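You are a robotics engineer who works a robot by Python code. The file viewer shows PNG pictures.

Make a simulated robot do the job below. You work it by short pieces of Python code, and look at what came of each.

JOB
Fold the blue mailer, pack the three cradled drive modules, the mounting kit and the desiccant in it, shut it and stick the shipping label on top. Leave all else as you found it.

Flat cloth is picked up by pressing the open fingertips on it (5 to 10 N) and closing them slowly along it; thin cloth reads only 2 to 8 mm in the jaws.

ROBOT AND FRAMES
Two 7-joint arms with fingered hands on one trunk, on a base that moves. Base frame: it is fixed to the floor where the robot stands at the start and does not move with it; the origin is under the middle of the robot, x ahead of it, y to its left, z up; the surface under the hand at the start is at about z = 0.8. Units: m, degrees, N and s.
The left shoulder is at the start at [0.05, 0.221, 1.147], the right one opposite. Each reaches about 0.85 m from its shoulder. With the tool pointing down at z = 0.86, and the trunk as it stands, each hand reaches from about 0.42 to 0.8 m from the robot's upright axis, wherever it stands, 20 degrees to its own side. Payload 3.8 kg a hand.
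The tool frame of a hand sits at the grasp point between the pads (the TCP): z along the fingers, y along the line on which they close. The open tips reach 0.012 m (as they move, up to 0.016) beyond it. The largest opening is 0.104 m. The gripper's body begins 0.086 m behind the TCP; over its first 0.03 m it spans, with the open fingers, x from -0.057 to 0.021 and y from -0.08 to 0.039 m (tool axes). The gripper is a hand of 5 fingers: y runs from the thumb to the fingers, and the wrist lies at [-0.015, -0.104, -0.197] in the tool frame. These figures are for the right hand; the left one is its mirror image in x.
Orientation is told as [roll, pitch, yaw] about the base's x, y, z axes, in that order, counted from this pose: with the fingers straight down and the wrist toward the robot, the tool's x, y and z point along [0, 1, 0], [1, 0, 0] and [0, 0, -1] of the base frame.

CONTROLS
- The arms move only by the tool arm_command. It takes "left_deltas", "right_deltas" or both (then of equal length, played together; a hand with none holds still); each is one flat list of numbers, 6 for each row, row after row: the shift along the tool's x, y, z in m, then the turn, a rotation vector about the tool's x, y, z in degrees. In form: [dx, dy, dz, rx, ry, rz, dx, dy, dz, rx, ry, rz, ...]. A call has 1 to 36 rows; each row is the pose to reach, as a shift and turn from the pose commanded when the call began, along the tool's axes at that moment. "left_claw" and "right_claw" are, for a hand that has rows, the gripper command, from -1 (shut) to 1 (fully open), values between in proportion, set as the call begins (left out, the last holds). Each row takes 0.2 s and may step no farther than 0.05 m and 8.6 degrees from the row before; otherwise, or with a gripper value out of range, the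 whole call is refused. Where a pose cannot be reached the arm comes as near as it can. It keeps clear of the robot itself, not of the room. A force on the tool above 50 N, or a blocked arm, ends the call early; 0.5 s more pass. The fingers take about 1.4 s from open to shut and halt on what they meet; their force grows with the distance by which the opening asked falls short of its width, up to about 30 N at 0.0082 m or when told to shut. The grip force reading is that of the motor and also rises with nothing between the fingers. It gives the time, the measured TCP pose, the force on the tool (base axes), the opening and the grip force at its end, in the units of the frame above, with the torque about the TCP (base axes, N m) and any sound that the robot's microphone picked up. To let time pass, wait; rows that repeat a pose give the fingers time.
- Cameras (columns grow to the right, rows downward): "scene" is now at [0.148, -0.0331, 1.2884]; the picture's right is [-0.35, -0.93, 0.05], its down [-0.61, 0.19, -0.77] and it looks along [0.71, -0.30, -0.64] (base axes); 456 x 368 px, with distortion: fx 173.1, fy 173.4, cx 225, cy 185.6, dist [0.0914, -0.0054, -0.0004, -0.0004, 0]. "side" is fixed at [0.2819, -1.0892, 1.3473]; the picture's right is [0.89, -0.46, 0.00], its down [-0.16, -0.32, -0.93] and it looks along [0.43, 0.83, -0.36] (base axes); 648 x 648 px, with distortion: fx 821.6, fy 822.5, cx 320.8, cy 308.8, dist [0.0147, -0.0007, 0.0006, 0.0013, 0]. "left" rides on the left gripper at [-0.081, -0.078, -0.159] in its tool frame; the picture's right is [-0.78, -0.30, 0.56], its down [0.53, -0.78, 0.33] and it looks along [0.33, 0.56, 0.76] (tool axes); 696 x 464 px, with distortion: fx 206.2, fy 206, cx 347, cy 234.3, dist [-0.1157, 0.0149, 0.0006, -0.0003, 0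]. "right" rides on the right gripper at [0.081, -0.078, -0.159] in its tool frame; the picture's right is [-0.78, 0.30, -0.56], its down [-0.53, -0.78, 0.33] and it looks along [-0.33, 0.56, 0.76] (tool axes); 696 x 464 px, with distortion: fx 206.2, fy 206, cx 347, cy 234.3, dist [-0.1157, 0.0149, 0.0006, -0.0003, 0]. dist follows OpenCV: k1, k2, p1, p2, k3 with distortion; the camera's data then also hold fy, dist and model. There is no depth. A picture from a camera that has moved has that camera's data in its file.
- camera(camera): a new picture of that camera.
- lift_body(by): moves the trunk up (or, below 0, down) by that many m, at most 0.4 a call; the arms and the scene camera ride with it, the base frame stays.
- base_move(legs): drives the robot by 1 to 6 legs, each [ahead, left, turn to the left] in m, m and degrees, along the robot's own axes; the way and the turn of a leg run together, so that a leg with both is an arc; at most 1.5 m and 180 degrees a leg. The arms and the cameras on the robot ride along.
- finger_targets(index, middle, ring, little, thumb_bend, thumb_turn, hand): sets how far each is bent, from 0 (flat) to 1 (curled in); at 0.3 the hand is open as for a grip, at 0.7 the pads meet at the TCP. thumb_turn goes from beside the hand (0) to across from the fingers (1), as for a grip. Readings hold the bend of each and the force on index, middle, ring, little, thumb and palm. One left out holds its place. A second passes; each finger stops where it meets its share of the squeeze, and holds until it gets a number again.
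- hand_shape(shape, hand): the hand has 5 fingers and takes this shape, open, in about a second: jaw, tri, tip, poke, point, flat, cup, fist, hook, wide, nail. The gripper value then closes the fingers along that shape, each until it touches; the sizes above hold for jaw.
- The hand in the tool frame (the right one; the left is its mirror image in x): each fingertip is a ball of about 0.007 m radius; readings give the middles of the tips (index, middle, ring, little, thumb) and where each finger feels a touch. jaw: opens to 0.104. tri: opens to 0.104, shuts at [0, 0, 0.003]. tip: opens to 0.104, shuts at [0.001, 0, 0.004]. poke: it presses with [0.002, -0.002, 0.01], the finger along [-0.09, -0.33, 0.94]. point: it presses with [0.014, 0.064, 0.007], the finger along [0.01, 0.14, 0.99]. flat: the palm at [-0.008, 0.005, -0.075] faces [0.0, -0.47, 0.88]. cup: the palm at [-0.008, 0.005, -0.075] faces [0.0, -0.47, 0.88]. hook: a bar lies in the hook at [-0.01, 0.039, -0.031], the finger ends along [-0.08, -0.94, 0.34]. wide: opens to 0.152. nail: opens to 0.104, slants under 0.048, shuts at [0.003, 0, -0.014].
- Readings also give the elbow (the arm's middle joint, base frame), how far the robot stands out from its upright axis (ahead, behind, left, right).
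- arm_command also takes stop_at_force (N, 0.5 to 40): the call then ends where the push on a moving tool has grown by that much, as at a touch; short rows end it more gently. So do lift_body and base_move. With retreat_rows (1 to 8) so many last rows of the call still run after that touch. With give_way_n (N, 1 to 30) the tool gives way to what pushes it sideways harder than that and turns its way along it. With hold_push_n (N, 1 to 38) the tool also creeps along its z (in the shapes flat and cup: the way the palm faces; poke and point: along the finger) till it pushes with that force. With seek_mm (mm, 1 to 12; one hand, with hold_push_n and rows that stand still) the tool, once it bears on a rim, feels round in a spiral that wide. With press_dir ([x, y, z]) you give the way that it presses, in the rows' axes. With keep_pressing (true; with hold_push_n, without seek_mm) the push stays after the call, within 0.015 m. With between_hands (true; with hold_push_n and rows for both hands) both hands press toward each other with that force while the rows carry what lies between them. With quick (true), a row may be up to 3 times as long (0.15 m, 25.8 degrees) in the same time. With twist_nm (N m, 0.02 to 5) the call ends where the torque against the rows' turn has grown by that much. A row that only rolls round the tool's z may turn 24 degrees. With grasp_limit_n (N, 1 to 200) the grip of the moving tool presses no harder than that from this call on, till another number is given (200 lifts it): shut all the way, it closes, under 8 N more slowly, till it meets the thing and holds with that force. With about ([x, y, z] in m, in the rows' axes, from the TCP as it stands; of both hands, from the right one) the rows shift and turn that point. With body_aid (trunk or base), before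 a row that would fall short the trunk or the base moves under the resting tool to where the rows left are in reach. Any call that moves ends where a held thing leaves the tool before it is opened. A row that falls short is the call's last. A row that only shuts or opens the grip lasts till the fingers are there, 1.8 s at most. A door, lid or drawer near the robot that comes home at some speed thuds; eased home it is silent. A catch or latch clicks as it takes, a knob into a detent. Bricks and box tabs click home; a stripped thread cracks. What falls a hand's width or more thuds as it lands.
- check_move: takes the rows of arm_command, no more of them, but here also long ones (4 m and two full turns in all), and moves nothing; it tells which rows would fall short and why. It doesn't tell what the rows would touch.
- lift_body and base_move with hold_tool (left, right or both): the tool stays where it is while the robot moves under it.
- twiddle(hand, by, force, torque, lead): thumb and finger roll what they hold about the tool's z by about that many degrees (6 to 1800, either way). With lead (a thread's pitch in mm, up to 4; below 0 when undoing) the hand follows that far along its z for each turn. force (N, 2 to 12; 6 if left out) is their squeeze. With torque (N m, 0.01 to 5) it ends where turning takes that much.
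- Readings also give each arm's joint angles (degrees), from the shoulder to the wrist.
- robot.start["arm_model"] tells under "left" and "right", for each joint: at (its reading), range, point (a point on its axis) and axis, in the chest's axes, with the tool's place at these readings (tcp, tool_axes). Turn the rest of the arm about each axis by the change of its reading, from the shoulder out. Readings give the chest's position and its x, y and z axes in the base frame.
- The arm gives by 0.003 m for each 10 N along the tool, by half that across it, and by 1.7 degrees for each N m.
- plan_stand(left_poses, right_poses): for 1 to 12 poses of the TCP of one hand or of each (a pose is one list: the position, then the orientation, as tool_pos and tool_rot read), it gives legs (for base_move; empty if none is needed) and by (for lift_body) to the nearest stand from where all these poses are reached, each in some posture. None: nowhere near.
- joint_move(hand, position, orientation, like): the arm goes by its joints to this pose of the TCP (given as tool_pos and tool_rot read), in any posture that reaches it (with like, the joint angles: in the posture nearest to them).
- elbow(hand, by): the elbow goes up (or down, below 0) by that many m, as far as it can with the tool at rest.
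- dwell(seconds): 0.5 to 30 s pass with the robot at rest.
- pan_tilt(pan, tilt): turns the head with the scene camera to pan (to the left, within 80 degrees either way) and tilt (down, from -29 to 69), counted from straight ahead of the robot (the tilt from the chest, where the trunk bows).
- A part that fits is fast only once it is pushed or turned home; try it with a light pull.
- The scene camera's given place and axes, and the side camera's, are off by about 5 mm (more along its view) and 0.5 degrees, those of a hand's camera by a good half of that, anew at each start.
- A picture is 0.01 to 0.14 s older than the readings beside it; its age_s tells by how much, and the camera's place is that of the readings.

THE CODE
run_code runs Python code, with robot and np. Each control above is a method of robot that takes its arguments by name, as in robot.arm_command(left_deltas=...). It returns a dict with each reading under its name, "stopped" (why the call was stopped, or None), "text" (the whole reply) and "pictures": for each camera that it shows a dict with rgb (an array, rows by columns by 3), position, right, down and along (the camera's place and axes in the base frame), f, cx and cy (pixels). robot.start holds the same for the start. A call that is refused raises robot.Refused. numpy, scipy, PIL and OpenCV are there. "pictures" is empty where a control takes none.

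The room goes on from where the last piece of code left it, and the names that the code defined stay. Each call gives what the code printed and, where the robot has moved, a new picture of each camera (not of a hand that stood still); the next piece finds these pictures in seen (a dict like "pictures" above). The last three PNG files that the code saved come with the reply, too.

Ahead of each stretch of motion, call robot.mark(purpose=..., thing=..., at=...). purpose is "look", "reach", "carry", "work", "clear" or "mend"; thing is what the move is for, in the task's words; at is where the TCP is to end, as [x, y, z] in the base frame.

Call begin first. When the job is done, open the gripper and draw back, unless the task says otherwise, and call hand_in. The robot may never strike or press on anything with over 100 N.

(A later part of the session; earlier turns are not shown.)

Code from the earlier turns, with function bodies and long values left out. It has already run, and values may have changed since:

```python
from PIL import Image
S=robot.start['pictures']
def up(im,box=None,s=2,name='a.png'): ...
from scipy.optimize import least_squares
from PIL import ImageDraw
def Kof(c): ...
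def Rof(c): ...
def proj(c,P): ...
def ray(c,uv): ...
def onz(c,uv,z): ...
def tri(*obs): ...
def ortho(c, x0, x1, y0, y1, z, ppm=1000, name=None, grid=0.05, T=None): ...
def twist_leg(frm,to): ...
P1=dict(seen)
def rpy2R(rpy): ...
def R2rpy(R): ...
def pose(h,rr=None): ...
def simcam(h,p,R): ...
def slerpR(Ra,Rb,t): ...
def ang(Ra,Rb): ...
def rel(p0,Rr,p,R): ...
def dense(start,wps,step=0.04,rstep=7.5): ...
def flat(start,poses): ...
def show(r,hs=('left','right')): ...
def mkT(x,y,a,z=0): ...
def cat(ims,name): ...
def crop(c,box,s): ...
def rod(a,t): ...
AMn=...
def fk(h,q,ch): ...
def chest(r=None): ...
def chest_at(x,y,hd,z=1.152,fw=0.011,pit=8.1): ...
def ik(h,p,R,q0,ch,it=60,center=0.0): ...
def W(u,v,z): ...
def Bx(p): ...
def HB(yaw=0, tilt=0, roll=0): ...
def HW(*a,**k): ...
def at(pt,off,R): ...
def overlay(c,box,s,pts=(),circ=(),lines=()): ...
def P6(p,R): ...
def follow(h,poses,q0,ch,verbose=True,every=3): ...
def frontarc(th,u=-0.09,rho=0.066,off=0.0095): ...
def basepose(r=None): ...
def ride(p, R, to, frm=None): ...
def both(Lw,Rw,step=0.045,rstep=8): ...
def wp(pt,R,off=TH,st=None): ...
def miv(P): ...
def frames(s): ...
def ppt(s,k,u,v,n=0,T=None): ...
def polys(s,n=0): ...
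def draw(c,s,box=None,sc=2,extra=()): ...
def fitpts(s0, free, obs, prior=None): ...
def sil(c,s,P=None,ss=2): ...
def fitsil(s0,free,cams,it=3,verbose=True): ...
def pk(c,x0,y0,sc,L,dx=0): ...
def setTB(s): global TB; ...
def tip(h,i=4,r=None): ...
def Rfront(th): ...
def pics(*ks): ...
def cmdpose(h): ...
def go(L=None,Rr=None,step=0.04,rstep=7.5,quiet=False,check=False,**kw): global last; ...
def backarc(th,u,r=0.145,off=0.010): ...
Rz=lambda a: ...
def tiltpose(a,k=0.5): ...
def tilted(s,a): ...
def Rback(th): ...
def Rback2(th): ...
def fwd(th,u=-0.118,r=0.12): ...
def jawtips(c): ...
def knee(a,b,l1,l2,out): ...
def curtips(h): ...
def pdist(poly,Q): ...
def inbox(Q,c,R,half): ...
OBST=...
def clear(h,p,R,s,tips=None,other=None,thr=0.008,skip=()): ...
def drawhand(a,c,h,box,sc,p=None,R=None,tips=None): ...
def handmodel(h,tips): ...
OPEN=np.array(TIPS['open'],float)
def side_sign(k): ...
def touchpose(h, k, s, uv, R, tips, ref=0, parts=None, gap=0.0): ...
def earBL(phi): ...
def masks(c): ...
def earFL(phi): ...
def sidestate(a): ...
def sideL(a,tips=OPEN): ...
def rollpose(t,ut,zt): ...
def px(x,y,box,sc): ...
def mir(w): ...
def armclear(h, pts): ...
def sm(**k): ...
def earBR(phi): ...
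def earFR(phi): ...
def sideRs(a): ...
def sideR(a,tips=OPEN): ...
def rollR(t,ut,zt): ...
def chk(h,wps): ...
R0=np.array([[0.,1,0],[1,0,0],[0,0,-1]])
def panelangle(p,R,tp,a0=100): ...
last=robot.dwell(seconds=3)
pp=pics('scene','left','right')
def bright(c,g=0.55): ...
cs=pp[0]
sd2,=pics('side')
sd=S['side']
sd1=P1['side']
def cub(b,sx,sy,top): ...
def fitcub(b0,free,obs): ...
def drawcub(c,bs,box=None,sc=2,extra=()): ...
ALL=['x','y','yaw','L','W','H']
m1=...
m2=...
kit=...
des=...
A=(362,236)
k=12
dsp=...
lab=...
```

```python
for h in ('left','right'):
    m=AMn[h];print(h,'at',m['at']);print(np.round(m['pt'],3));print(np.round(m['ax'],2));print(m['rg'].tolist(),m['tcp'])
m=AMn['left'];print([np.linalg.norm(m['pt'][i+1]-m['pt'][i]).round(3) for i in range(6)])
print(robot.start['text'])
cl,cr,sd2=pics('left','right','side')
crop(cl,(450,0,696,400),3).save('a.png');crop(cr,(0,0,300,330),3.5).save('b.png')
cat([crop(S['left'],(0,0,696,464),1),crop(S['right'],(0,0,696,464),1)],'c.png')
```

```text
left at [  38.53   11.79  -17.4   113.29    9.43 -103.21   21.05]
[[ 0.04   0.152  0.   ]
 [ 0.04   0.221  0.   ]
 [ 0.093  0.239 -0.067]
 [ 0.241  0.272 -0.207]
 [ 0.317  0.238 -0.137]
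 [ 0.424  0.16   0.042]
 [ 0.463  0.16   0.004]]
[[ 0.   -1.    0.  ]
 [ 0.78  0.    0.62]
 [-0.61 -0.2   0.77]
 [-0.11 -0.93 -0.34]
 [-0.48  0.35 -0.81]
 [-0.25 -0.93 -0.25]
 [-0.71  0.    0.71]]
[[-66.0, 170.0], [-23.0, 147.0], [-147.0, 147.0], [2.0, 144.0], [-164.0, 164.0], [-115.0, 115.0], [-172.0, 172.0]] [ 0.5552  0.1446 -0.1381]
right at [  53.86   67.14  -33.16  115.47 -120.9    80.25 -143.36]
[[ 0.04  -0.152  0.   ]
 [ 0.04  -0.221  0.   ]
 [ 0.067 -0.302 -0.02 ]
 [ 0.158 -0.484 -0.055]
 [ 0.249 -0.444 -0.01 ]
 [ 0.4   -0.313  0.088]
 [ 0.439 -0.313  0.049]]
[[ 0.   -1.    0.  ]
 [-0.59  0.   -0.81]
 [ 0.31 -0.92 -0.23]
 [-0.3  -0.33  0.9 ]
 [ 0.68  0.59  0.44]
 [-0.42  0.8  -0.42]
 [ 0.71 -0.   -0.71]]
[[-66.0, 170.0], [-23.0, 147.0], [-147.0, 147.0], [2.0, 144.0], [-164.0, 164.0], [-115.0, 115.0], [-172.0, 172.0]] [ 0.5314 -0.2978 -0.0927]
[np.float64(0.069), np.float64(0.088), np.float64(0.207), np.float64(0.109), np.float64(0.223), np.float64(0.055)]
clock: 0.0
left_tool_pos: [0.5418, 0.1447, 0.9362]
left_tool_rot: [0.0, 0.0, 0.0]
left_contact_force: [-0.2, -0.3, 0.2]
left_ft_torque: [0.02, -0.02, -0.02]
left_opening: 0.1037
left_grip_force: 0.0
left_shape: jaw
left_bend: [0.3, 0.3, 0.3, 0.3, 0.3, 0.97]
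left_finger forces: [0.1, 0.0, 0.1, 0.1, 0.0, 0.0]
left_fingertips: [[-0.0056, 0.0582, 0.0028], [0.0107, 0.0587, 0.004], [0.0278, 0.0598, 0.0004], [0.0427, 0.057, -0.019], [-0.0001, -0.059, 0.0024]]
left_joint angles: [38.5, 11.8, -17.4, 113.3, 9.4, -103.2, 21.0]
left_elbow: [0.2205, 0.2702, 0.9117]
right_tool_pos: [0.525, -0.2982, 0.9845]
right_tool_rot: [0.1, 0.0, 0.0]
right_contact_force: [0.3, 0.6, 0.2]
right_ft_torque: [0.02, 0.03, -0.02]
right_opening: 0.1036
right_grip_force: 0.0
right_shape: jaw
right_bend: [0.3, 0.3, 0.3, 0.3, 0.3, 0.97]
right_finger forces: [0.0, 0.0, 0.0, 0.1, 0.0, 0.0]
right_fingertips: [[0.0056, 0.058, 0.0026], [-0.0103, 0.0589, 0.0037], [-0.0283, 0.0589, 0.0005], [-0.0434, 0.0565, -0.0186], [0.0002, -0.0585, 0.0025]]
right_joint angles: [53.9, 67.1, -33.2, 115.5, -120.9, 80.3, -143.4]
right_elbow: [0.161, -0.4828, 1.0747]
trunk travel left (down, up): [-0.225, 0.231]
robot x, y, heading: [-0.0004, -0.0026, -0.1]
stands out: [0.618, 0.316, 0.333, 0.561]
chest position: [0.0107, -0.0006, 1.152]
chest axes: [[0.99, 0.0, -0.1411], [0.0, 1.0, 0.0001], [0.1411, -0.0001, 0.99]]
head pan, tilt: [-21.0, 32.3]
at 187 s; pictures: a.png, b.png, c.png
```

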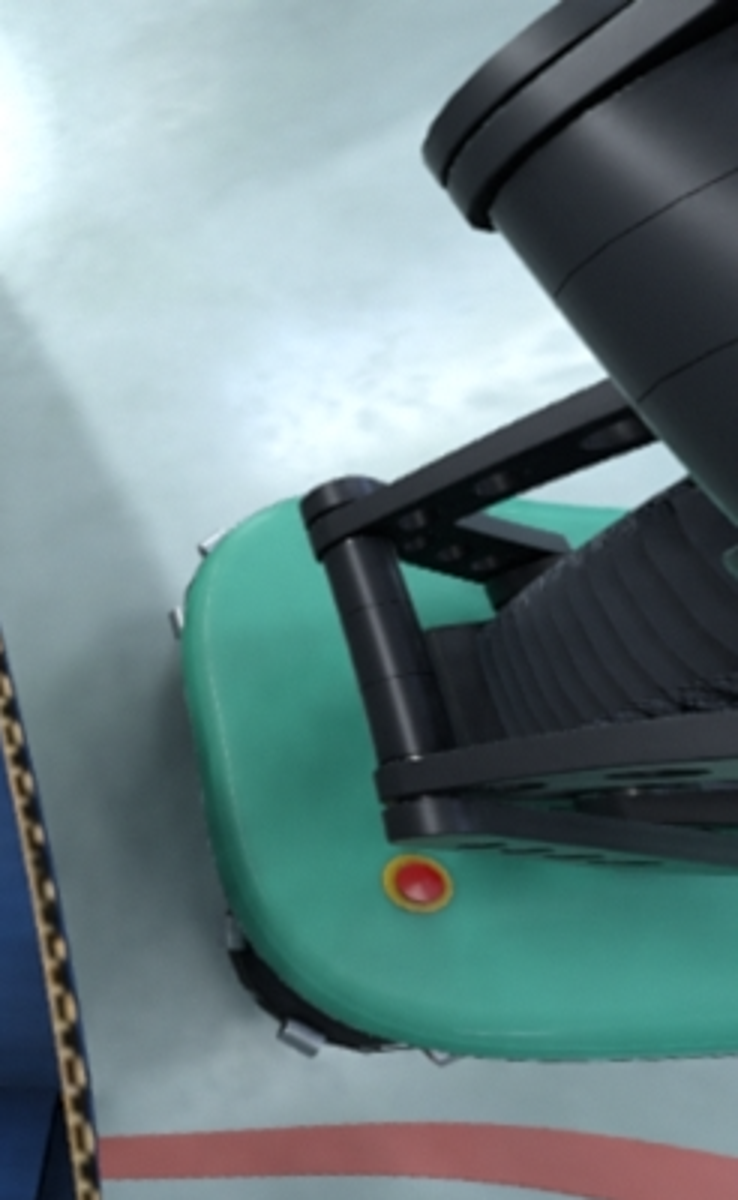

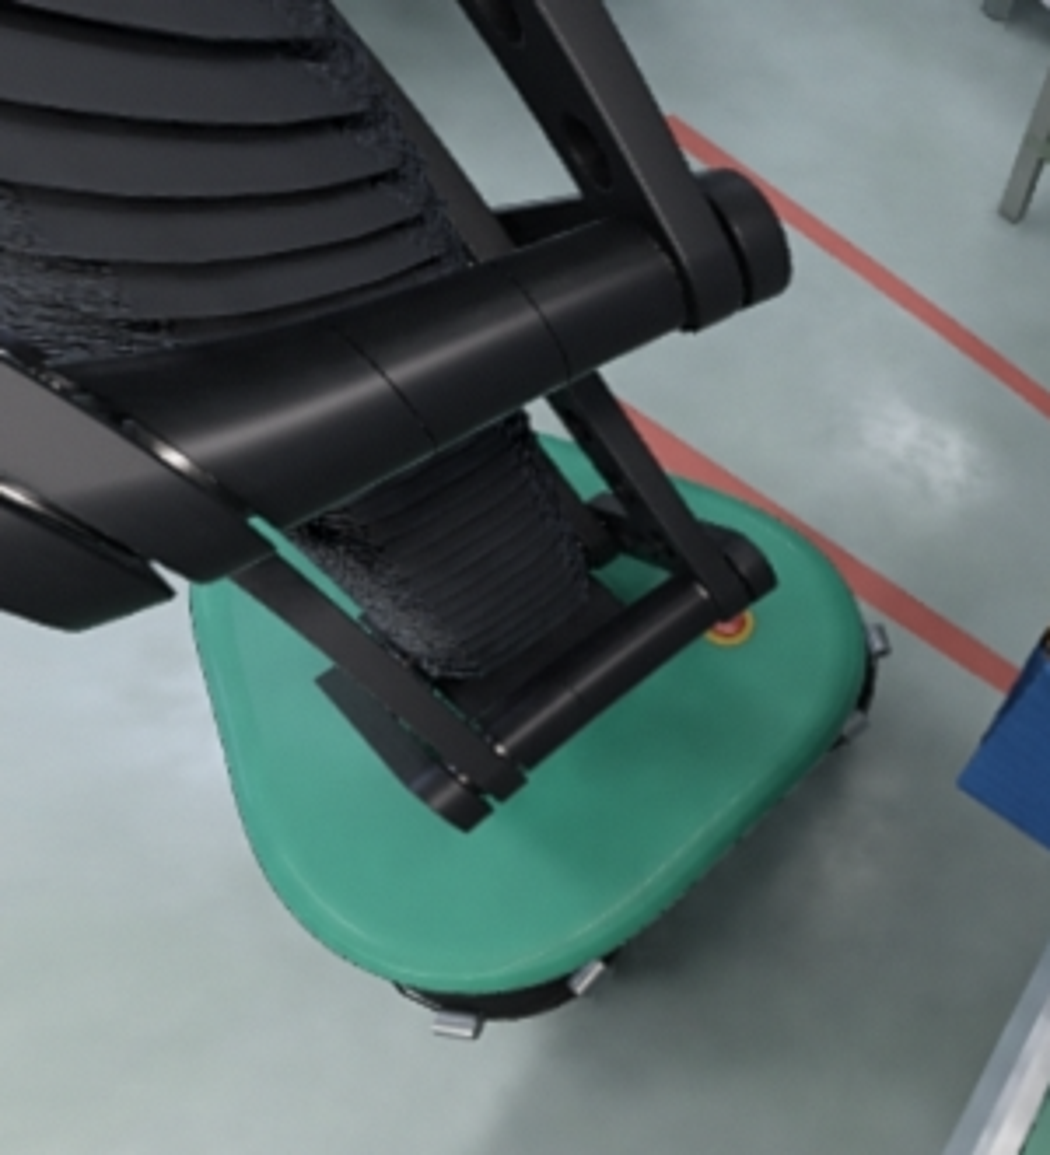

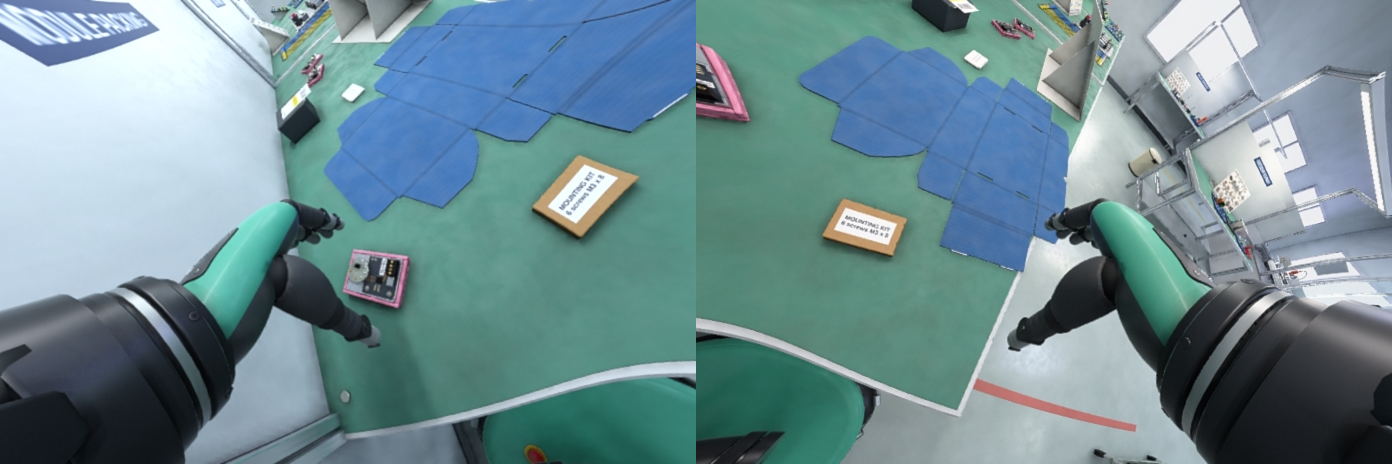

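```python
bp=basepose();TRB=mkT(*bp)
def Rb_(p): return np.round((np.array(p)-TRB[:3,3])@TRB[:3,:3],3)
A=(450,0);B=(0,0)
for nm,a,b in [('estop',(418,885),(730,622)),('lowL',(420,830),(758,562)),('lowR',(340,497),(455,808)),('upR',(490,95),(60,585))]:
    p,e=tri((cl,px(*a,A,3)),(cr,px(*b,B,3.5)));print(nm,Rb_(p),e)
zt=0.22
for q in [(190,610),(215,800),(300,1000),(500,1055),(700,1055),(300,498)]: print(Rb_(onz(cl,px(*q,A,3),zt)))
for q in [(195,620),(270,880),(460,992),(650,920),(865,660)]: print('r',Rb_(onz(cr,px(*q,B,3.5),zt)))
for c,nm,O,k,qs in ((cl,'l',A,3,[(425,150),(495,225),(560,310),(735,520)]),(cr,'r',B,3.5,[(790,260),(690,330),(300,525),(200,580)])):
    for q in qs: print(nm,q,[Rb_(onz(c,px(*q,O,k),z)) for z in (0.70,0.75,0.8)])
print(Rb_(cl['position']),Rb_(cr['position']))
print(robot.plan_stand(left_poses=[[1.55,0.06,0.812,0,0,20]]))
```

```text
estop [0.08  0.135 0.262] [array([-0.2,  0. ]), array([-0.1, -0.1])]
lowL [0.142 0.119 0.467] [array([ 1.6, -0.3]), array([0.8, 0.7])]
lowR [ 0.137 -0.126  0.46 ] [array([-3. ,  1.3]), array([-2.6, -1.9])]
upR [ 0.153 -0.122  0.734] [array([-6.7,  5.5]), array([-9.6, -4.6])]
[ 0.211 -0.169  0.22 ]
[0.221 0.045 0.22 ]
[0.17  0.233 0.22 ]
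[0.039 0.266 0.22 ]
[-0.046  0.242  0.22 ]
[ 0.076 -0.287  0.22 ]
r [-0.208 -0.161  0.22 ]
r [-0.007 -0.27   0.22 ]
r [ 0.158 -0.247  0.22 ]
r [ 0.227 -0.108  0.22 ]
r [0.18  0.217 0.22 ]
l (425, 150) [array([ 0.143, -0.155,  0.7  ]), array([ 0.177, -0.091,  0.75 ]), array([ 0.211, -0.027,  0.8  ])]
l (495, 225) [array([ 0.14 , -0.094,  0.7  ]), array([ 0.175, -0.041,  0.75 ]), array([0.209, 0.011, 0.8  ])]
l (560, 310) [array([ 0.14, -0.04,  0.7 ]), array([0.175, 0.003, 0.75 ]), array([0.209, 0.046, 0.8  ])]
l (735, 520) [array([0.141, 0.06 , 0.7  ]), array([0.175, 0.085, 0.75 ]), array([0.209, 0.11 , 0.8  ])]
r (790, 260) [array([0.127, 0.149, 0.7  ]), array([0.168, 0.109, 0.75 ]), array([0.21 , 0.069, 0.8  ])]
r (690, 330) [array([0.139, 0.083, 0.7  ]), array([0.179, 0.054, 0.75 ]), array([0.218, 0.025, 0.8  ])]
r (300, 525) [array([ 0.138, -0.076,  0.7  ]), array([ 0.178, -0.078,  0.75 ]), array([ 0.217, -0.08 ,  0.8  ])]
r (200, 580) [array([ 0.141, -0.106,  0.7  ]), array([ 0.18 , -0.103,  0.75 ]), array([ 0.219, -0.1  ,  0.8  ])]
[0.329 0.196 0.975] [ 0.371 -0.088  0.994]
{'stopped': None, 'text': 'legs: [[0.375, -0.675, 0.0]]\nby: -0.1', 'legs': [[0.375, -0.675, 0.0]], 'by': -0.1, 'pictures': {}}
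at 187 s; pictures: scene, side
```

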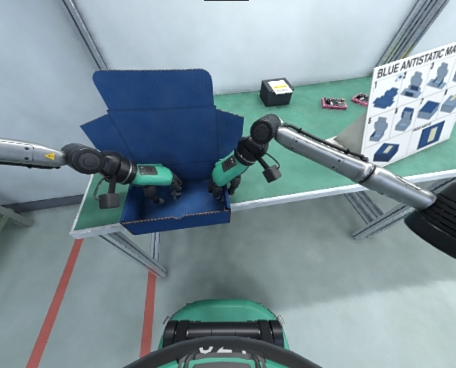

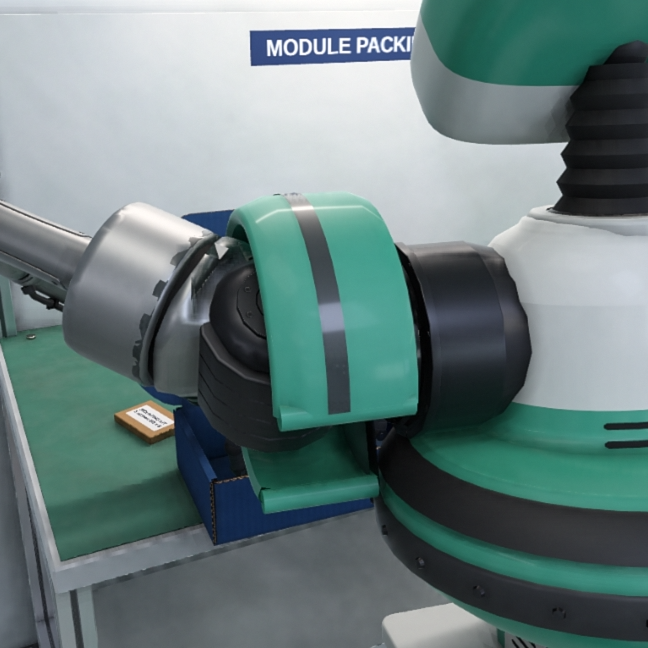

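```python
m3=dict(m2,x=1.55,y=0.06,yaw=-55,L=0.097,W=0.073)
for b in (m1,m2): b.update(L=0.097,W=0.073,H=0.0135)
def around(c,P,r,sc,bs=()):
    x,y=proj(c,P)[0];box=(int(x-r),int(y-r),int(x+r),int(y+r));print(box);return drawcub(c,bs,box,sc)
P=[1.47,0.07,0.81]
cat([around(S['right'],P,30,10),around(S['scene'],P,24,12)],'a.png')
cat([around(P1['right'],P,30,10),around(P1['scene'],P,30,10)],'b.png')
cat([Image.fromarray(P1['scene']['rgb']).resize((912,736),Image.BICUBIC),crop(S['scene'],(110,60,290,220),4.5)],'c.png')
```

```text
(290, 0, 350, 59)
(113, 98, 161, 146)
(415, 222, 475, 282)
(302, 117, 362, 177)
at 187 s; pictures: a.png, b.png, c.png
```

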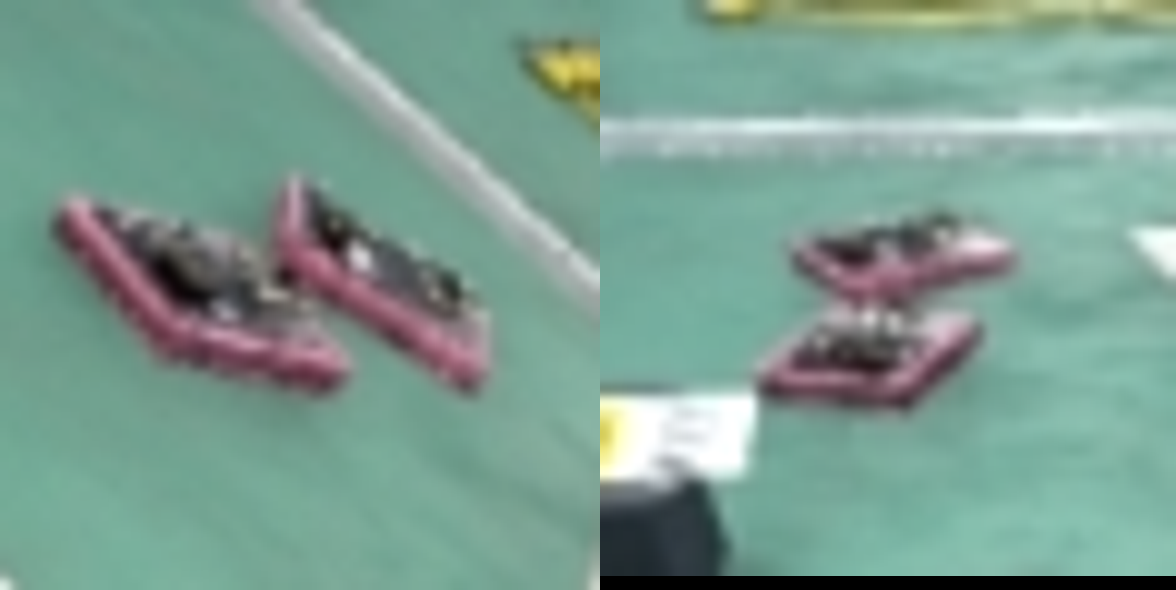

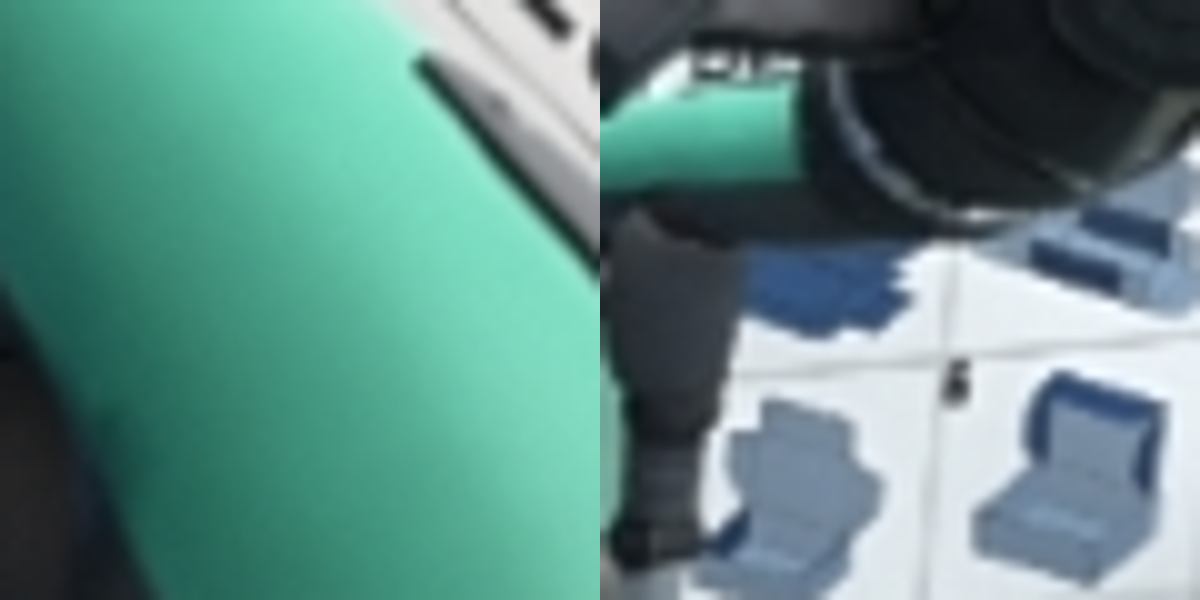

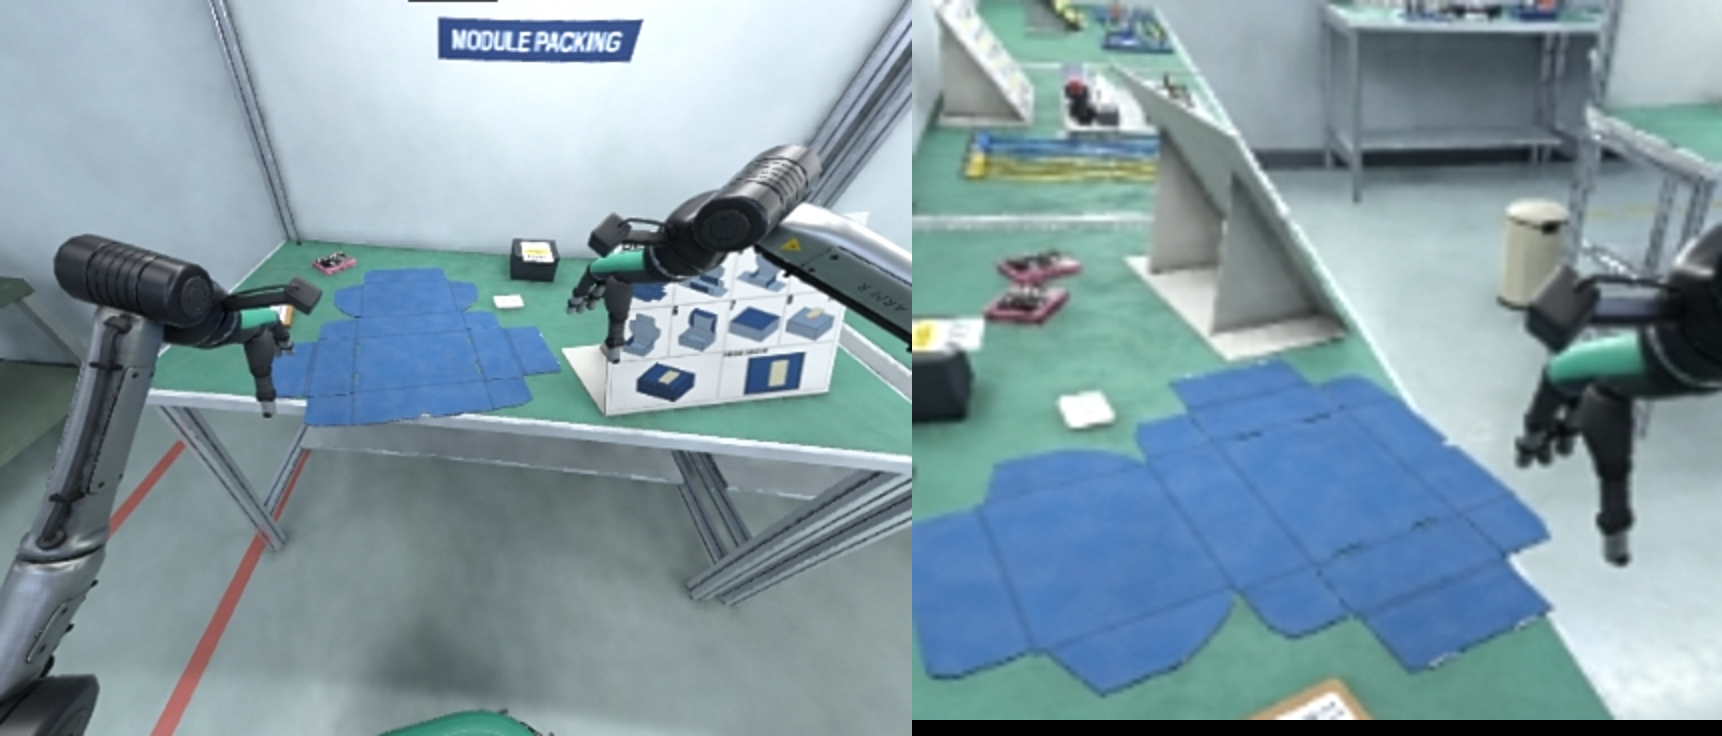

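```python
obs=[(S['right'],kk,px(*q,(290,0),10)) for kk,q in [((-1,1,1),(293,175)),((-1,-1,0),(275,268)),((1,-1,0),(475,392))]]
obs+=[(S['scene'],kk,px(q[0]-600,q[1],(113,98),12)) for kk,q in [((-1,1,1),(790,245)),((-1,-1,0),(848,302)),((1,-1,0),(1018,270))]]
obs+=[(sd,kk,px(q[0]-680,q[1],(510,255),7)) for kk,q in [((-1,-1,1),(1182,133)),((-1,-1,0),(1182,174))]]
obs+=[(cs,kk,px(*q,(240,60),8)) for kk,q in [((-1,-1,0),(890,328)),((-1,1,1),(965,262))]]
m3=fitcub(m3,['x','y','yaw'],obs)
c=S['scene'];O=(110,60)
for nm,q in [('plate near',(1230,358)),('plate far',(1125,258)),('prop1 foot',(1213,332)),('prop2 foot',(1150,272)),('end L',(915,222)),('end R',(1145,220))]:
    print(nm,np.round(onz(c,px(q[0]-912,q[1],O,4.5),0.8),3))
c=P1['scene']
print(np.round(onz(c,px(690,598,(0,0),2),0.0),3),np.round(onz(c,px(278,548,(0,0),2),0.0),3),np.round(onz(c,px(900,378,(0,0),2),0.8),3))
cat([drawcub(S['scene'],[m2,m3],(113,98,161,146),12),drawcub(S['left'],[m1,kit],(320,140,660,330),2.5)],'a.png')
```

```text
{'x': 1.5468, 'y': 0.0663, 'yaw': -62.1563, 'L': 0.097, 'W': 0.073, 'H': 0.0131} res [[-0.6, 0.1], [0.3, 0.8], [0.1, 0.8], [-0.0, 0.0], [1.4, 0.4], [0.6, 0.0], [0.4, -1.2], [-0.4, -1.0], [-0.5, -0.7], [-0.1, -0.8]]
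plate near [ 1.188 -0.157  0.8  ]
plate far [ 1.594 -0.058  0.8  ]
prop1 foot [ 1.276 -0.149  0.8  ]
prop2 foot [ 1.525 -0.09   0.8  ]
end L [1.805 0.254 0.8  ]
end R [ 1.787 -0.11   0.8  ]
[ 1.706 -0.367  0.   ] [ 0.367 -0.319  0.   ] [ 1.778 -0.202  0.8  ]
at 187 s; pictures: a.png
```

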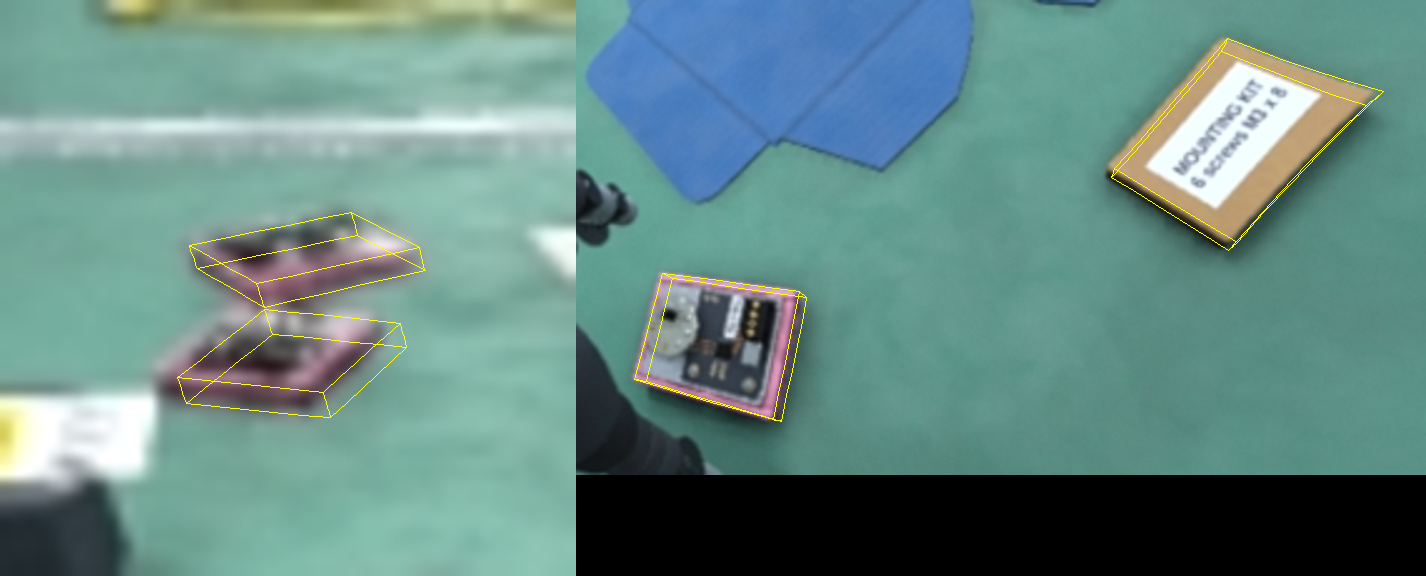

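```python
def obox(x,y,z,yaw,hx,hy,hz): return (np.array([x,y,z]),Rz(yaw),np.array([hx,hy,hz]))
ENV=dict(OBST)
ENV['table']=obox(1.075,-0.025,0.782,-1.9,0.72,0.35,0.018)
cy=13.2;cu=np.array([np.cos(np.radians(cy)),np.sin(np.radians(cy)),0]);cv=np.array([-cu[1],cu[0],0])
pc=np.array([1.40,-0.12,0.9])-cv*0.04;ENV['prop']=obox(*pc,cy,0.135,0.04,0.105)
ENV['disp']=obox(1.146,0.182,0.837,-1,0.06,0.07,0.037)
ENV['wall']=obox(1.0,0.33,1.2,-1.9,0.8,0.03,0.5)
ENV['legL']=obox(0.385,-0.315,0.4,0,0.025,0.025,0.4)
def boxenv(x,y,yaw):
    Q=Rz(yaw);o=np.array([x,y,0.8])
    return {'lid':obox(*(o+Q@[0,0.095,0.16]),yaw,0.188,0.01,0.082),'tuck':obox(*(o+Q@[0,0.1,0.28]),yaw,0.118,0.01,0.036),'box':obox(*(o+Q@[0,0,0.041]),yaw,0.129,0.087,0.041)}
def armpts(pts):
    o=[];
    for nm,a,b,r1,r2,k in (('sh',pts[1],pts[1],0.08,0.08,1),('up',pts[1],pts[3],0.06,0.05,7),('elb',pts[3],pts[3],0.062,0.062,1),('fore',pts[3],pts[5],0.045,0.035,8),('wr',pts[5],pts[6],0.055,0.05,2)):
        for t in np.linspace(0,1,k): o.append((nm,a+(b-a)*t,r1+(r2-r1)*t))
    return [x[0] for x in o],np.array([x[1] for x in o]),np.array([x[2] for x in o])
def bodypts(st):
    Tb=mkT(*st);o=[((0.14,y,z),0.032) for y in np.linspace(-0.11,0.11,5) for z in (0.72,0.78)]+[((x,y,0.78),0.025) for x in (-0.1,0,0.07) for y in (-0.115,0.115)]+[((0.01,0,1.05),0.19),((0.0,0,0.92),0.11)]
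    o+=[((x,y,0.15),0.13) for x in (-0.12,0,0.12) for y in (-0.15,0.15)]
    return np.array([p for p,r in o])@Tb[:3,:3].T+Tb[:3,3],np.array([r for p,r in o])
def mind(Q,r,env,skip=()):
    b=(9,'',0)
    for k,e in env.items():
        if k in skip: continue
        d=inbox(Q,*e)-r;i=d.argmin()
        if d[i]<b[0]: b=(float(d[i]),k,int(i))
    return b
def HG(yaw,tilt=0,roll=0): return HB(yaw-90,tilt,roll)   # yaw = world direction thumb->fingers
print(np.round(HG(0)-R0,2).any(), np.round(HG(0,0,20)[:,2],2))
HM={h:handmodel(h,OPEN) for h in ('left','right')}
def selfd(pts,st):
    n,Q,r=armpts(pts);B,rb=bodypts(st);sel=[i for i,x in enumerate(n) if x in('elb','fore','wr')]
    return float((np.linalg.norm(Q[sel][:,None]-B[None],axis=2)-r[sel][:,None]-rb[None]).min())
rng=np.random.default_rng(0)
def postures(h,p,R,st,env,n=10,z=1.152,seeds=None):
    ch=chest_at(*st,z=z);rg=AMn[h]['rg'];out=[]
    hn,hp,hr=HM[h];dh=mind(hp@R.T+p,hr,env,('table','box'))
    for i in range(n):
        q0=seeds[i] if seeds is not None and i<len(seeds) else rg.mean(1)+(rg[:,1]-rg[:,0])*rng.uniform(-0.35,0.35,7)
        q,e,a,pts=ik(h,p,R,q0,ch,50)
        if e>0.001 or a>0.5: continue
        nm,Q,r=armpts(pts);d=mind(Q,r,env);jm=np.minimum(q-rg[:,0],rg[:,1]-q).min()
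        out.append((round(d[0],3),d[1],nm[d[2]],round(float(jm)),round(selfd(pts,st),3),q.round(),pts[3].round(2),(round(dh[0],3),dh[1])))
    return sorted(out,key=lambda x:-min(x[0],x[3]*0.004,x[4]+0.03))
import time;t0=time.time()
for st in [(0.98,-0.56,0),(1.0,-0.58,10),(1.05,-0.6,20),(1.1,-0.61,30),(1.05,-0.56,0),(1.15,-0.62,45)]:
    B,rb=bodypts(st);print(st,'body',mind(B,rb,ENV))
    for nm,m,yw,tl,rl in (('m3len',m3,-62,0,30),('m3wid',m3,28,0,0),('m3wid',m3,28,15,0),('m2len',m2,-24,0,0),('m2len',m2,-24,0,15)):
        o=postures('left',np.array([m['x'],m['y'],0.812]),HG(yw,tl,rl),st,ENV,8)
        print('   ',nm,tl,rl,o[0] if o else None)
print(time.time()-t0)
```

```text
False [-0.    0.34 -0.94]
(0.98, -0.56, 0) body (0.04127435874776317, 'table', 9)
    m3len 0 30 (0.003, 'card', 'up', 4, 0.247, array([  88.,   54., -143.,   18., -160.,  -63., -139.]), array([ 1.21, -0.11,  1.09]), (0.089, 'prop'))
    m3wid 0 0 (0.044, 'card', 'up', 55, 0.261, array([ 74.,  70., -81.,  57.,  77., -39.,  22.]), array([ 1.15, -0.07,  1.1 ]), (0.02, 'prop'))
    m3wid 15 0 (0.069, 'prop', 'wr', 43, 0.269, array([  85.,   78., -104.,   71.,   45.,  -21.,   62.]), array([ 1.12, -0.06,  1.12]), (0.01, 'prop'))
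    m2len 0 0 (0.103, 'wall', 'wr', 22, 0.272, array([-44.,  89.,  26.,  63., 141., -50., -75.]), array([ 1.05, -0.05,  1.13]), (0.115, 'wall'))
    m2len 0 15 (0.097, 'disp', 'wr', 32, 0.285, array([-17., 115., -34.,  80.,  28.,  26.,  57.]), array([ 1.1 , -0.07,  1.23]), (0.109, 'disp'))
(1.0, -0.58, 10) body (0.03867693391009089, 'table', 9)
    m3len 0 30 None
    m3wid 0 0 (0.032, 'card', 'up', 40, 0.249, array([  90.,   53., -107.,   44.,   96.,  -34.,   12.]), array([ 1.17, -0.11,  1.11]), (0.02, 'prop'))
    m3wid 15 0 (0.063, 'card', 'up', 60, 0.24, array([ 53.,  59., -49.,  62.,  49., -31.,  28.]), array([ 1.1 , -0.09,  1.04]), (0.01, 'prop'))
    m2len 0 0 (0.096, 'card', 'up', 47, 0.249, array([ 39.,  67., -25.,  52., 103., -68., -68.]), array([ 1.05, -0.08,  1.05]), (0.115, 'wall'))
    m2len 0 15 (0.097, 'disp', 'wr', 49, 0.222, array([ 15.,  54.,  14.,  73.,  74., -66., -65.]), array([ 1.02, -0.11,  0.99]), (0.109, 'disp'))
(1.05, -0.6, 20) body (0.03923247613672906, 'table', 9)
    m3len 0 30 None
    m3wid 0 0 (0.028, 'card', 'up', 3, 0.233, array([ 102.,   37., -144.,   40.,  139.,  -26.,   -5.]), array([ 1.2 , -0.14,  1.14]), (0.02, 'prop'))
    m3wid 15 0 (0.051, 'card', 'up', 42, 0.249, array([  88.,   54., -105.,   59.,   64.,  -18.,   39.]), array([ 1.12, -0.1 ,  1.1 ]), (0.01, 'prop'))
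    m2len 0 0 (0.084, 'card', 'up', 26, 0.258, array([ 84.,  63., -97.,  45., 138., -60., -80.]), array([ 1.08, -0.09,  1.11]), (0.115, 'wall'))
    m2len 0 15 (0.097, 'disp', 'wr', 55, 0.237, array([ 31.,  60., -14.,  68.,  87., -60., -68.]), array([ 1.02, -0.11,  1.02]), (0.109, 'disp'))
(1.1, -0.61, 30) body (0.03448124436588065, 'table', 9)
    m3len 0 30 None
    m3wid 0 0 (0.013, 'card', 'elb', 2, 0.215, array([  99.,   28., -140.,   36.,  -39.,   28.,  170.]), array([ 1.2 , -0.16,  1.13]), (0.02, 'prop'))
    m3wid 15 0 (0.034, 'card', 'elb', 55, 0.214, array([ 62.,  42., -54.,  57.,  55., -32.,  11.]), array([ 1.12, -0.14,  1.02]), (0.01, 'prop'))
    m2len 0 0 (0.061, 'card', 'up', 20, 0.247, array([  97.,   49., -127.,   38.,  -17.,   61.,   90.]), array([ 1.11, -0.11,  1.12]), (0.115, 'wall'))
    m2len 0 15 (0.097, 'disp', 'wr', 52, 0.229, array([ 45.,  54., -26.,  64.,  86., -63., -72.]), array([ 1.03, -0.13,  1.01]), (0.109, 'disp'))
(1.05, -0.56, 0) body (0.03895349626056635, 'table', 9)
    m3len 0 30 (0.02, 'card', 'up', 52, 0.261, array([ 38.,  77., -43.,  54., -44.,  55.,  57.]), array([ 1.16, -0.06,  1.08]), (0.089, 'prop'))
    m3wid 0 0 (0.053, 'card', 'up', 26, 0.28, array([-40., 104.,  12.,  76.,  87., -23.,  35.]), array([ 1.18, -0.06,  1.18]), (0.02, 'prop'))
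    m3wid 15 0 (0.052, 'card', 'up', 56, 0.273, array([ 20.,  91., -42.,  86.,  32., -21.,  74.]), array([ 1.12, -0.05,  1.14]), (0.01, 'prop'))
    m2len 0 0 (0.069, 'card', 'up', 21, 0.25, array([-45.,  69.,  47.,  74., -65.,  60., 112.]), array([ 1.04, -0.06,  1.08]), (0.115, 'wall'))
    m2len 0 15 (0.094, 'card', 'up', 37, 0.277, array([ 47., 110., -81.,  90., -18.,  24.,  82.]), array([ 1.06, -0.05,  1.21]), (0.109, 'disp'))
(1.15, -0.62, 45) body (0.03280340627441283, 'table', 9)
    m3len 0 30 None
    m3wid 0 0 None
    m3wid 15 0 (-0.014, 'card', 'elb', 39, 0.187, array([ 76.,  25., -76.,  41.,  77., -26.,  -4.]), array([ 1.14, -0.17,  1.05]), (0.01, 'prop'))
    m2len 0 0 None
    m2len 0 15 (0.065, 'card', 'elb', 47, 0.206, array([ 63.,  37., -40.,  49., -96.,  66.,  99.]), array([ 1.07, -0.16,  1.02]), (0.109, 'disp'))
8.765320062637329
at 187 s; pictures: none, as the robot has not moved
```

```python
def task_poses(bx,by,byaw):
    Q=Rz(byaw);o=np.array([bx,by,0.8]);w=lambda u,v,z:o+Q@[u,v,z]
    return {'pl3':('left',w(-0.05,0.004,0.016),HG(byaw)),'pl2':('left',w(0.03,0.004,0.016),HG(byaw+90)),'pl1':('left',w(0.076,0.004,0.016),HG(byaw+90)),
     'pk1':('left',np.array([m1['x'],m1['y'],0.814]),HG(51,8)),'pkKw':('left',np.array([kit['x'],kit['y'],0.812]),HG(16)),'pkKl':('left',np.array([kit['x'],kit['y'],0.812]),HG(106)),
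     'plK':('left',w(-0.035,0.0,0.045),HG(byaw+20)),'pkD':('right',np.array([des['x'],des['y'],0.812]),HG(99)),'plD':('right',w(0.06,0.0,0.045),HG(byaw+110))}
def evalP(st,bx,by,byaw,names=None):
    env=dict(ENV,**boxenv(bx,by,byaw));B,rb=bodypts(st);print('box',(bx,by,byaw),'stand',st,'body',mind(B,rb,env))
    for k,(h,p,R) in task_poses(bx,by,byaw).items():
        if names and k not in names: continue
        o=postures(h,p,R,st,env,10)
        print('   ',k,len(o),o[0] if o else None)
evalP((0.72,-0.605,70),0.75,-0.14,-20)
evalP((0.70,-0.605,70),0.76,-0.10,-15)
```

```text
box (0.75, -0.14, -20) stand (0.72, -0.605, 70) body (0.042204603886875774, 'table', 9)
    pl3 7 (0.011, 'lid', 'wr', 34, 0.21, array([ 36.,  48., -32., 101.,  86., -81., -60.]), array([ 0.38, -0.3 ,  0.97]), (0.023, 'lid'))
    pl2 10 (0.037, 'box', 'wr', 19, 0.113, array([ 28.,  33., -42., 125.,  11., -89.,  51.]), array([ 0.43, -0.33,  0.91]), (0.022, 'lid'))
    pl1 9 (0.037, 'box', 'wr', 17, 0.013, array([  8.,  -6., -25., 121., -19., -88.,  17.]), array([ 0.58, -0.47,  0.86]), (0.022, 'lid'))
    pk1 7 (0.083, 'lid', 'wr', 51, 0.235, array([ 71.,  51., -70.,  53.,  99., -38., -31.]), array([ 0.4 , -0.23,  1.06]), (0.011, 'lid'))
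    pkKw 10 (0.115, 'table', 'wr', 33, 0.207, array([ -8.,  50.,  18., 111.,  81., -76., -49.]), array([ 0.31, -0.42,  0.96]), (0.061, 'lid'))
    pkKl 9 (0.055, 'box', 'wr', 11, 0.139, array([ -8.,  27.,   8., 133.,   4., -90.,  43.]), array([ 0.39, -0.48,  0.89]), (0.093, 'lid'))
    plK 8 (0.045, 'lid', 'wr', 16, 0.25, array([-50., 125.,  34., 113., -51.,  26., 131.]), array([ 0.37, -0.25,  1.22]), (0.019, 'lid'))
    pkD 7 (0.074, 'card', 'fore', 30, 0.131, array([ 62.,   7., -24.,  48.,  34., -62., -18.]), array([ 1.05, -0.41,  1.  ]), (0.022, 'disp'))
    plD 4 (0.066, 'box', 'wr', 25, 0.087, array([ 45.,  13., -58., 111.,  14., -90.,  45.]), array([ 1.05, -0.47,  0.92]), (0.012, 'lid'))
box (0.76, -0.1, -15) stand (0.7, -0.605, 70) body (0.04286770745464627, 'table', 9)
    pl3 7 (0.011, 'lid', 'wr', 52, 0.236, array([ 66.,  54., -69.,  92., 102., -62., -58.]), array([ 0.36, -0.25,  1.05]), (0.023, 'lid'))
    pl2 7 (0.037, 'box', 'wr', 31, 0.154, array([  98.,   38., -113.,  113.,   41.,  -68.,   96.]), array([ 0.44, -0.2 ,  1.14]), (0.022, 'lid'))
    pl1 4 (0.037, 'box', 'wr', 11, 0.007, array([ 17., -12., -22., 108., -23., -86.,  21.]), array([ 0.6 , -0.44,  0.87]), (0.022, 'lid'))
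    pk1 8 (0.064, 'lid', 'wr', 51, 0.228, array([ 67.,  47., -60.,  53.,  89., -40., -27.]), array([ 0.39, -0.23,  1.05]), (0.001, 'lid'))
    pkKw 10 (0.115, 'table', 'wr', 32, 0.217, array([ -7.,  55.,  13., 112.,  82., -71., -45.]), array([ 0.28, -0.41,  0.98]), (0.083, 'lid'))
    pkKl 8 (0.067, 'box', 'wr', 12, 0.132, array([ -5.,  25.,   5., 132.,   1., -92.,  44.]), array([ 0.38, -0.47,  0.88]), (0.11, 'lid'))
    plK 7 (0.045, 'table', 'elb', 24, 0.149, array([ 29.,  25., -12., 105.,  57., -91., -39.]), array([ 0.44, -0.33,  0.91]), (0.019, 'lid'))
    pkD 8 (0.06, 'card', 'fore', 41, 0.167, array([ 73.,  18., -58.,  44.,  64., -51., -11.]), array([ 1.08, -0.41,  1.04]), (0.013, 'lid'))
    plD 7 (0.066, 'box', 'wr', 19, 0.043, array([ 31.,  -4., -34., 102.,   2., -87.,  12.]), array([ 0.93, -0.49,  0.89]), (0.012, 'lid'))
at 187 s; pictures: none, as the robot has not moved
```

```python
def armpts(pts):
    o=[];ax=(pts[5]-pts[6]);ax/=np.linalg.norm(ax)
    for nm,a,b,r1,r2,k in (('sh',pts[1],pts[1],0.075,0.075,1),('up',pts[1],pts[3],0.055,0.045,7),('elb',pts[3],pts[3],0.06,0.06,1),('fore',pts[3],pts[5],0.048,0.033,8),('wr',pts[5]+ax*0.06,pts[6],0.04,0.045,4)):
        for t in np.linspace(0,1,k): o.append((nm,a+(b-a)*t,r1+(r2-r1)*t))
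    return [x[0] for x in o],np.array([x[1] for x in o]),np.array([x[2] for x in o])
def drawsph(c,Q,r,sc=2,a=None):
    a=a or crop(c,(0,0,c['rgb'].shape[1],c['rgb'].shape[0]),sc);d=ImageDraw.Draw(a)
    for q,rr in zip(Q,r):
        v=q-c['position'];D=np.linalg.norm(v);v=v/D
        if D<rr*1.1: continue
        e1=np.cross(v,[0.1,0.2,1]);e1/=np.linalg.norm(e1);e2=np.cross(v,e1);t=np.linspace(0,2*np.pi,25)[:,None]
        uv=(proj(c,q+rr/np.sqrt(1-(rr/D)**2)*(np.cos(t)*e1+np.sin(t)*e2))+0.5)*sc
        if np.isfinite(uv).all(): d.line([tuple(x) for x in uv],fill=(255,255,0))
    return a
cs,cl,cr,sd2=pics('scene','left','right','side')
Qs=[];rs=[]
for h in ('left','right'):
    n,Q,r=armpts(fk(h,last[h+'_joint angles'],chest())[2]);Qs+=list(Q);rs+=list(r)
drawsph(cs,Qs,rs,3).save('a.png');B,rb=bodypts(basepose());drawsph(sd2,Qs+list(B),rs+list(rb),1.6).save('b.png');drawsph(cr,list(B),list(rb),2).save('c.png')
```

```text
at 187 s; pictures: a.png, b.png, c.png
```

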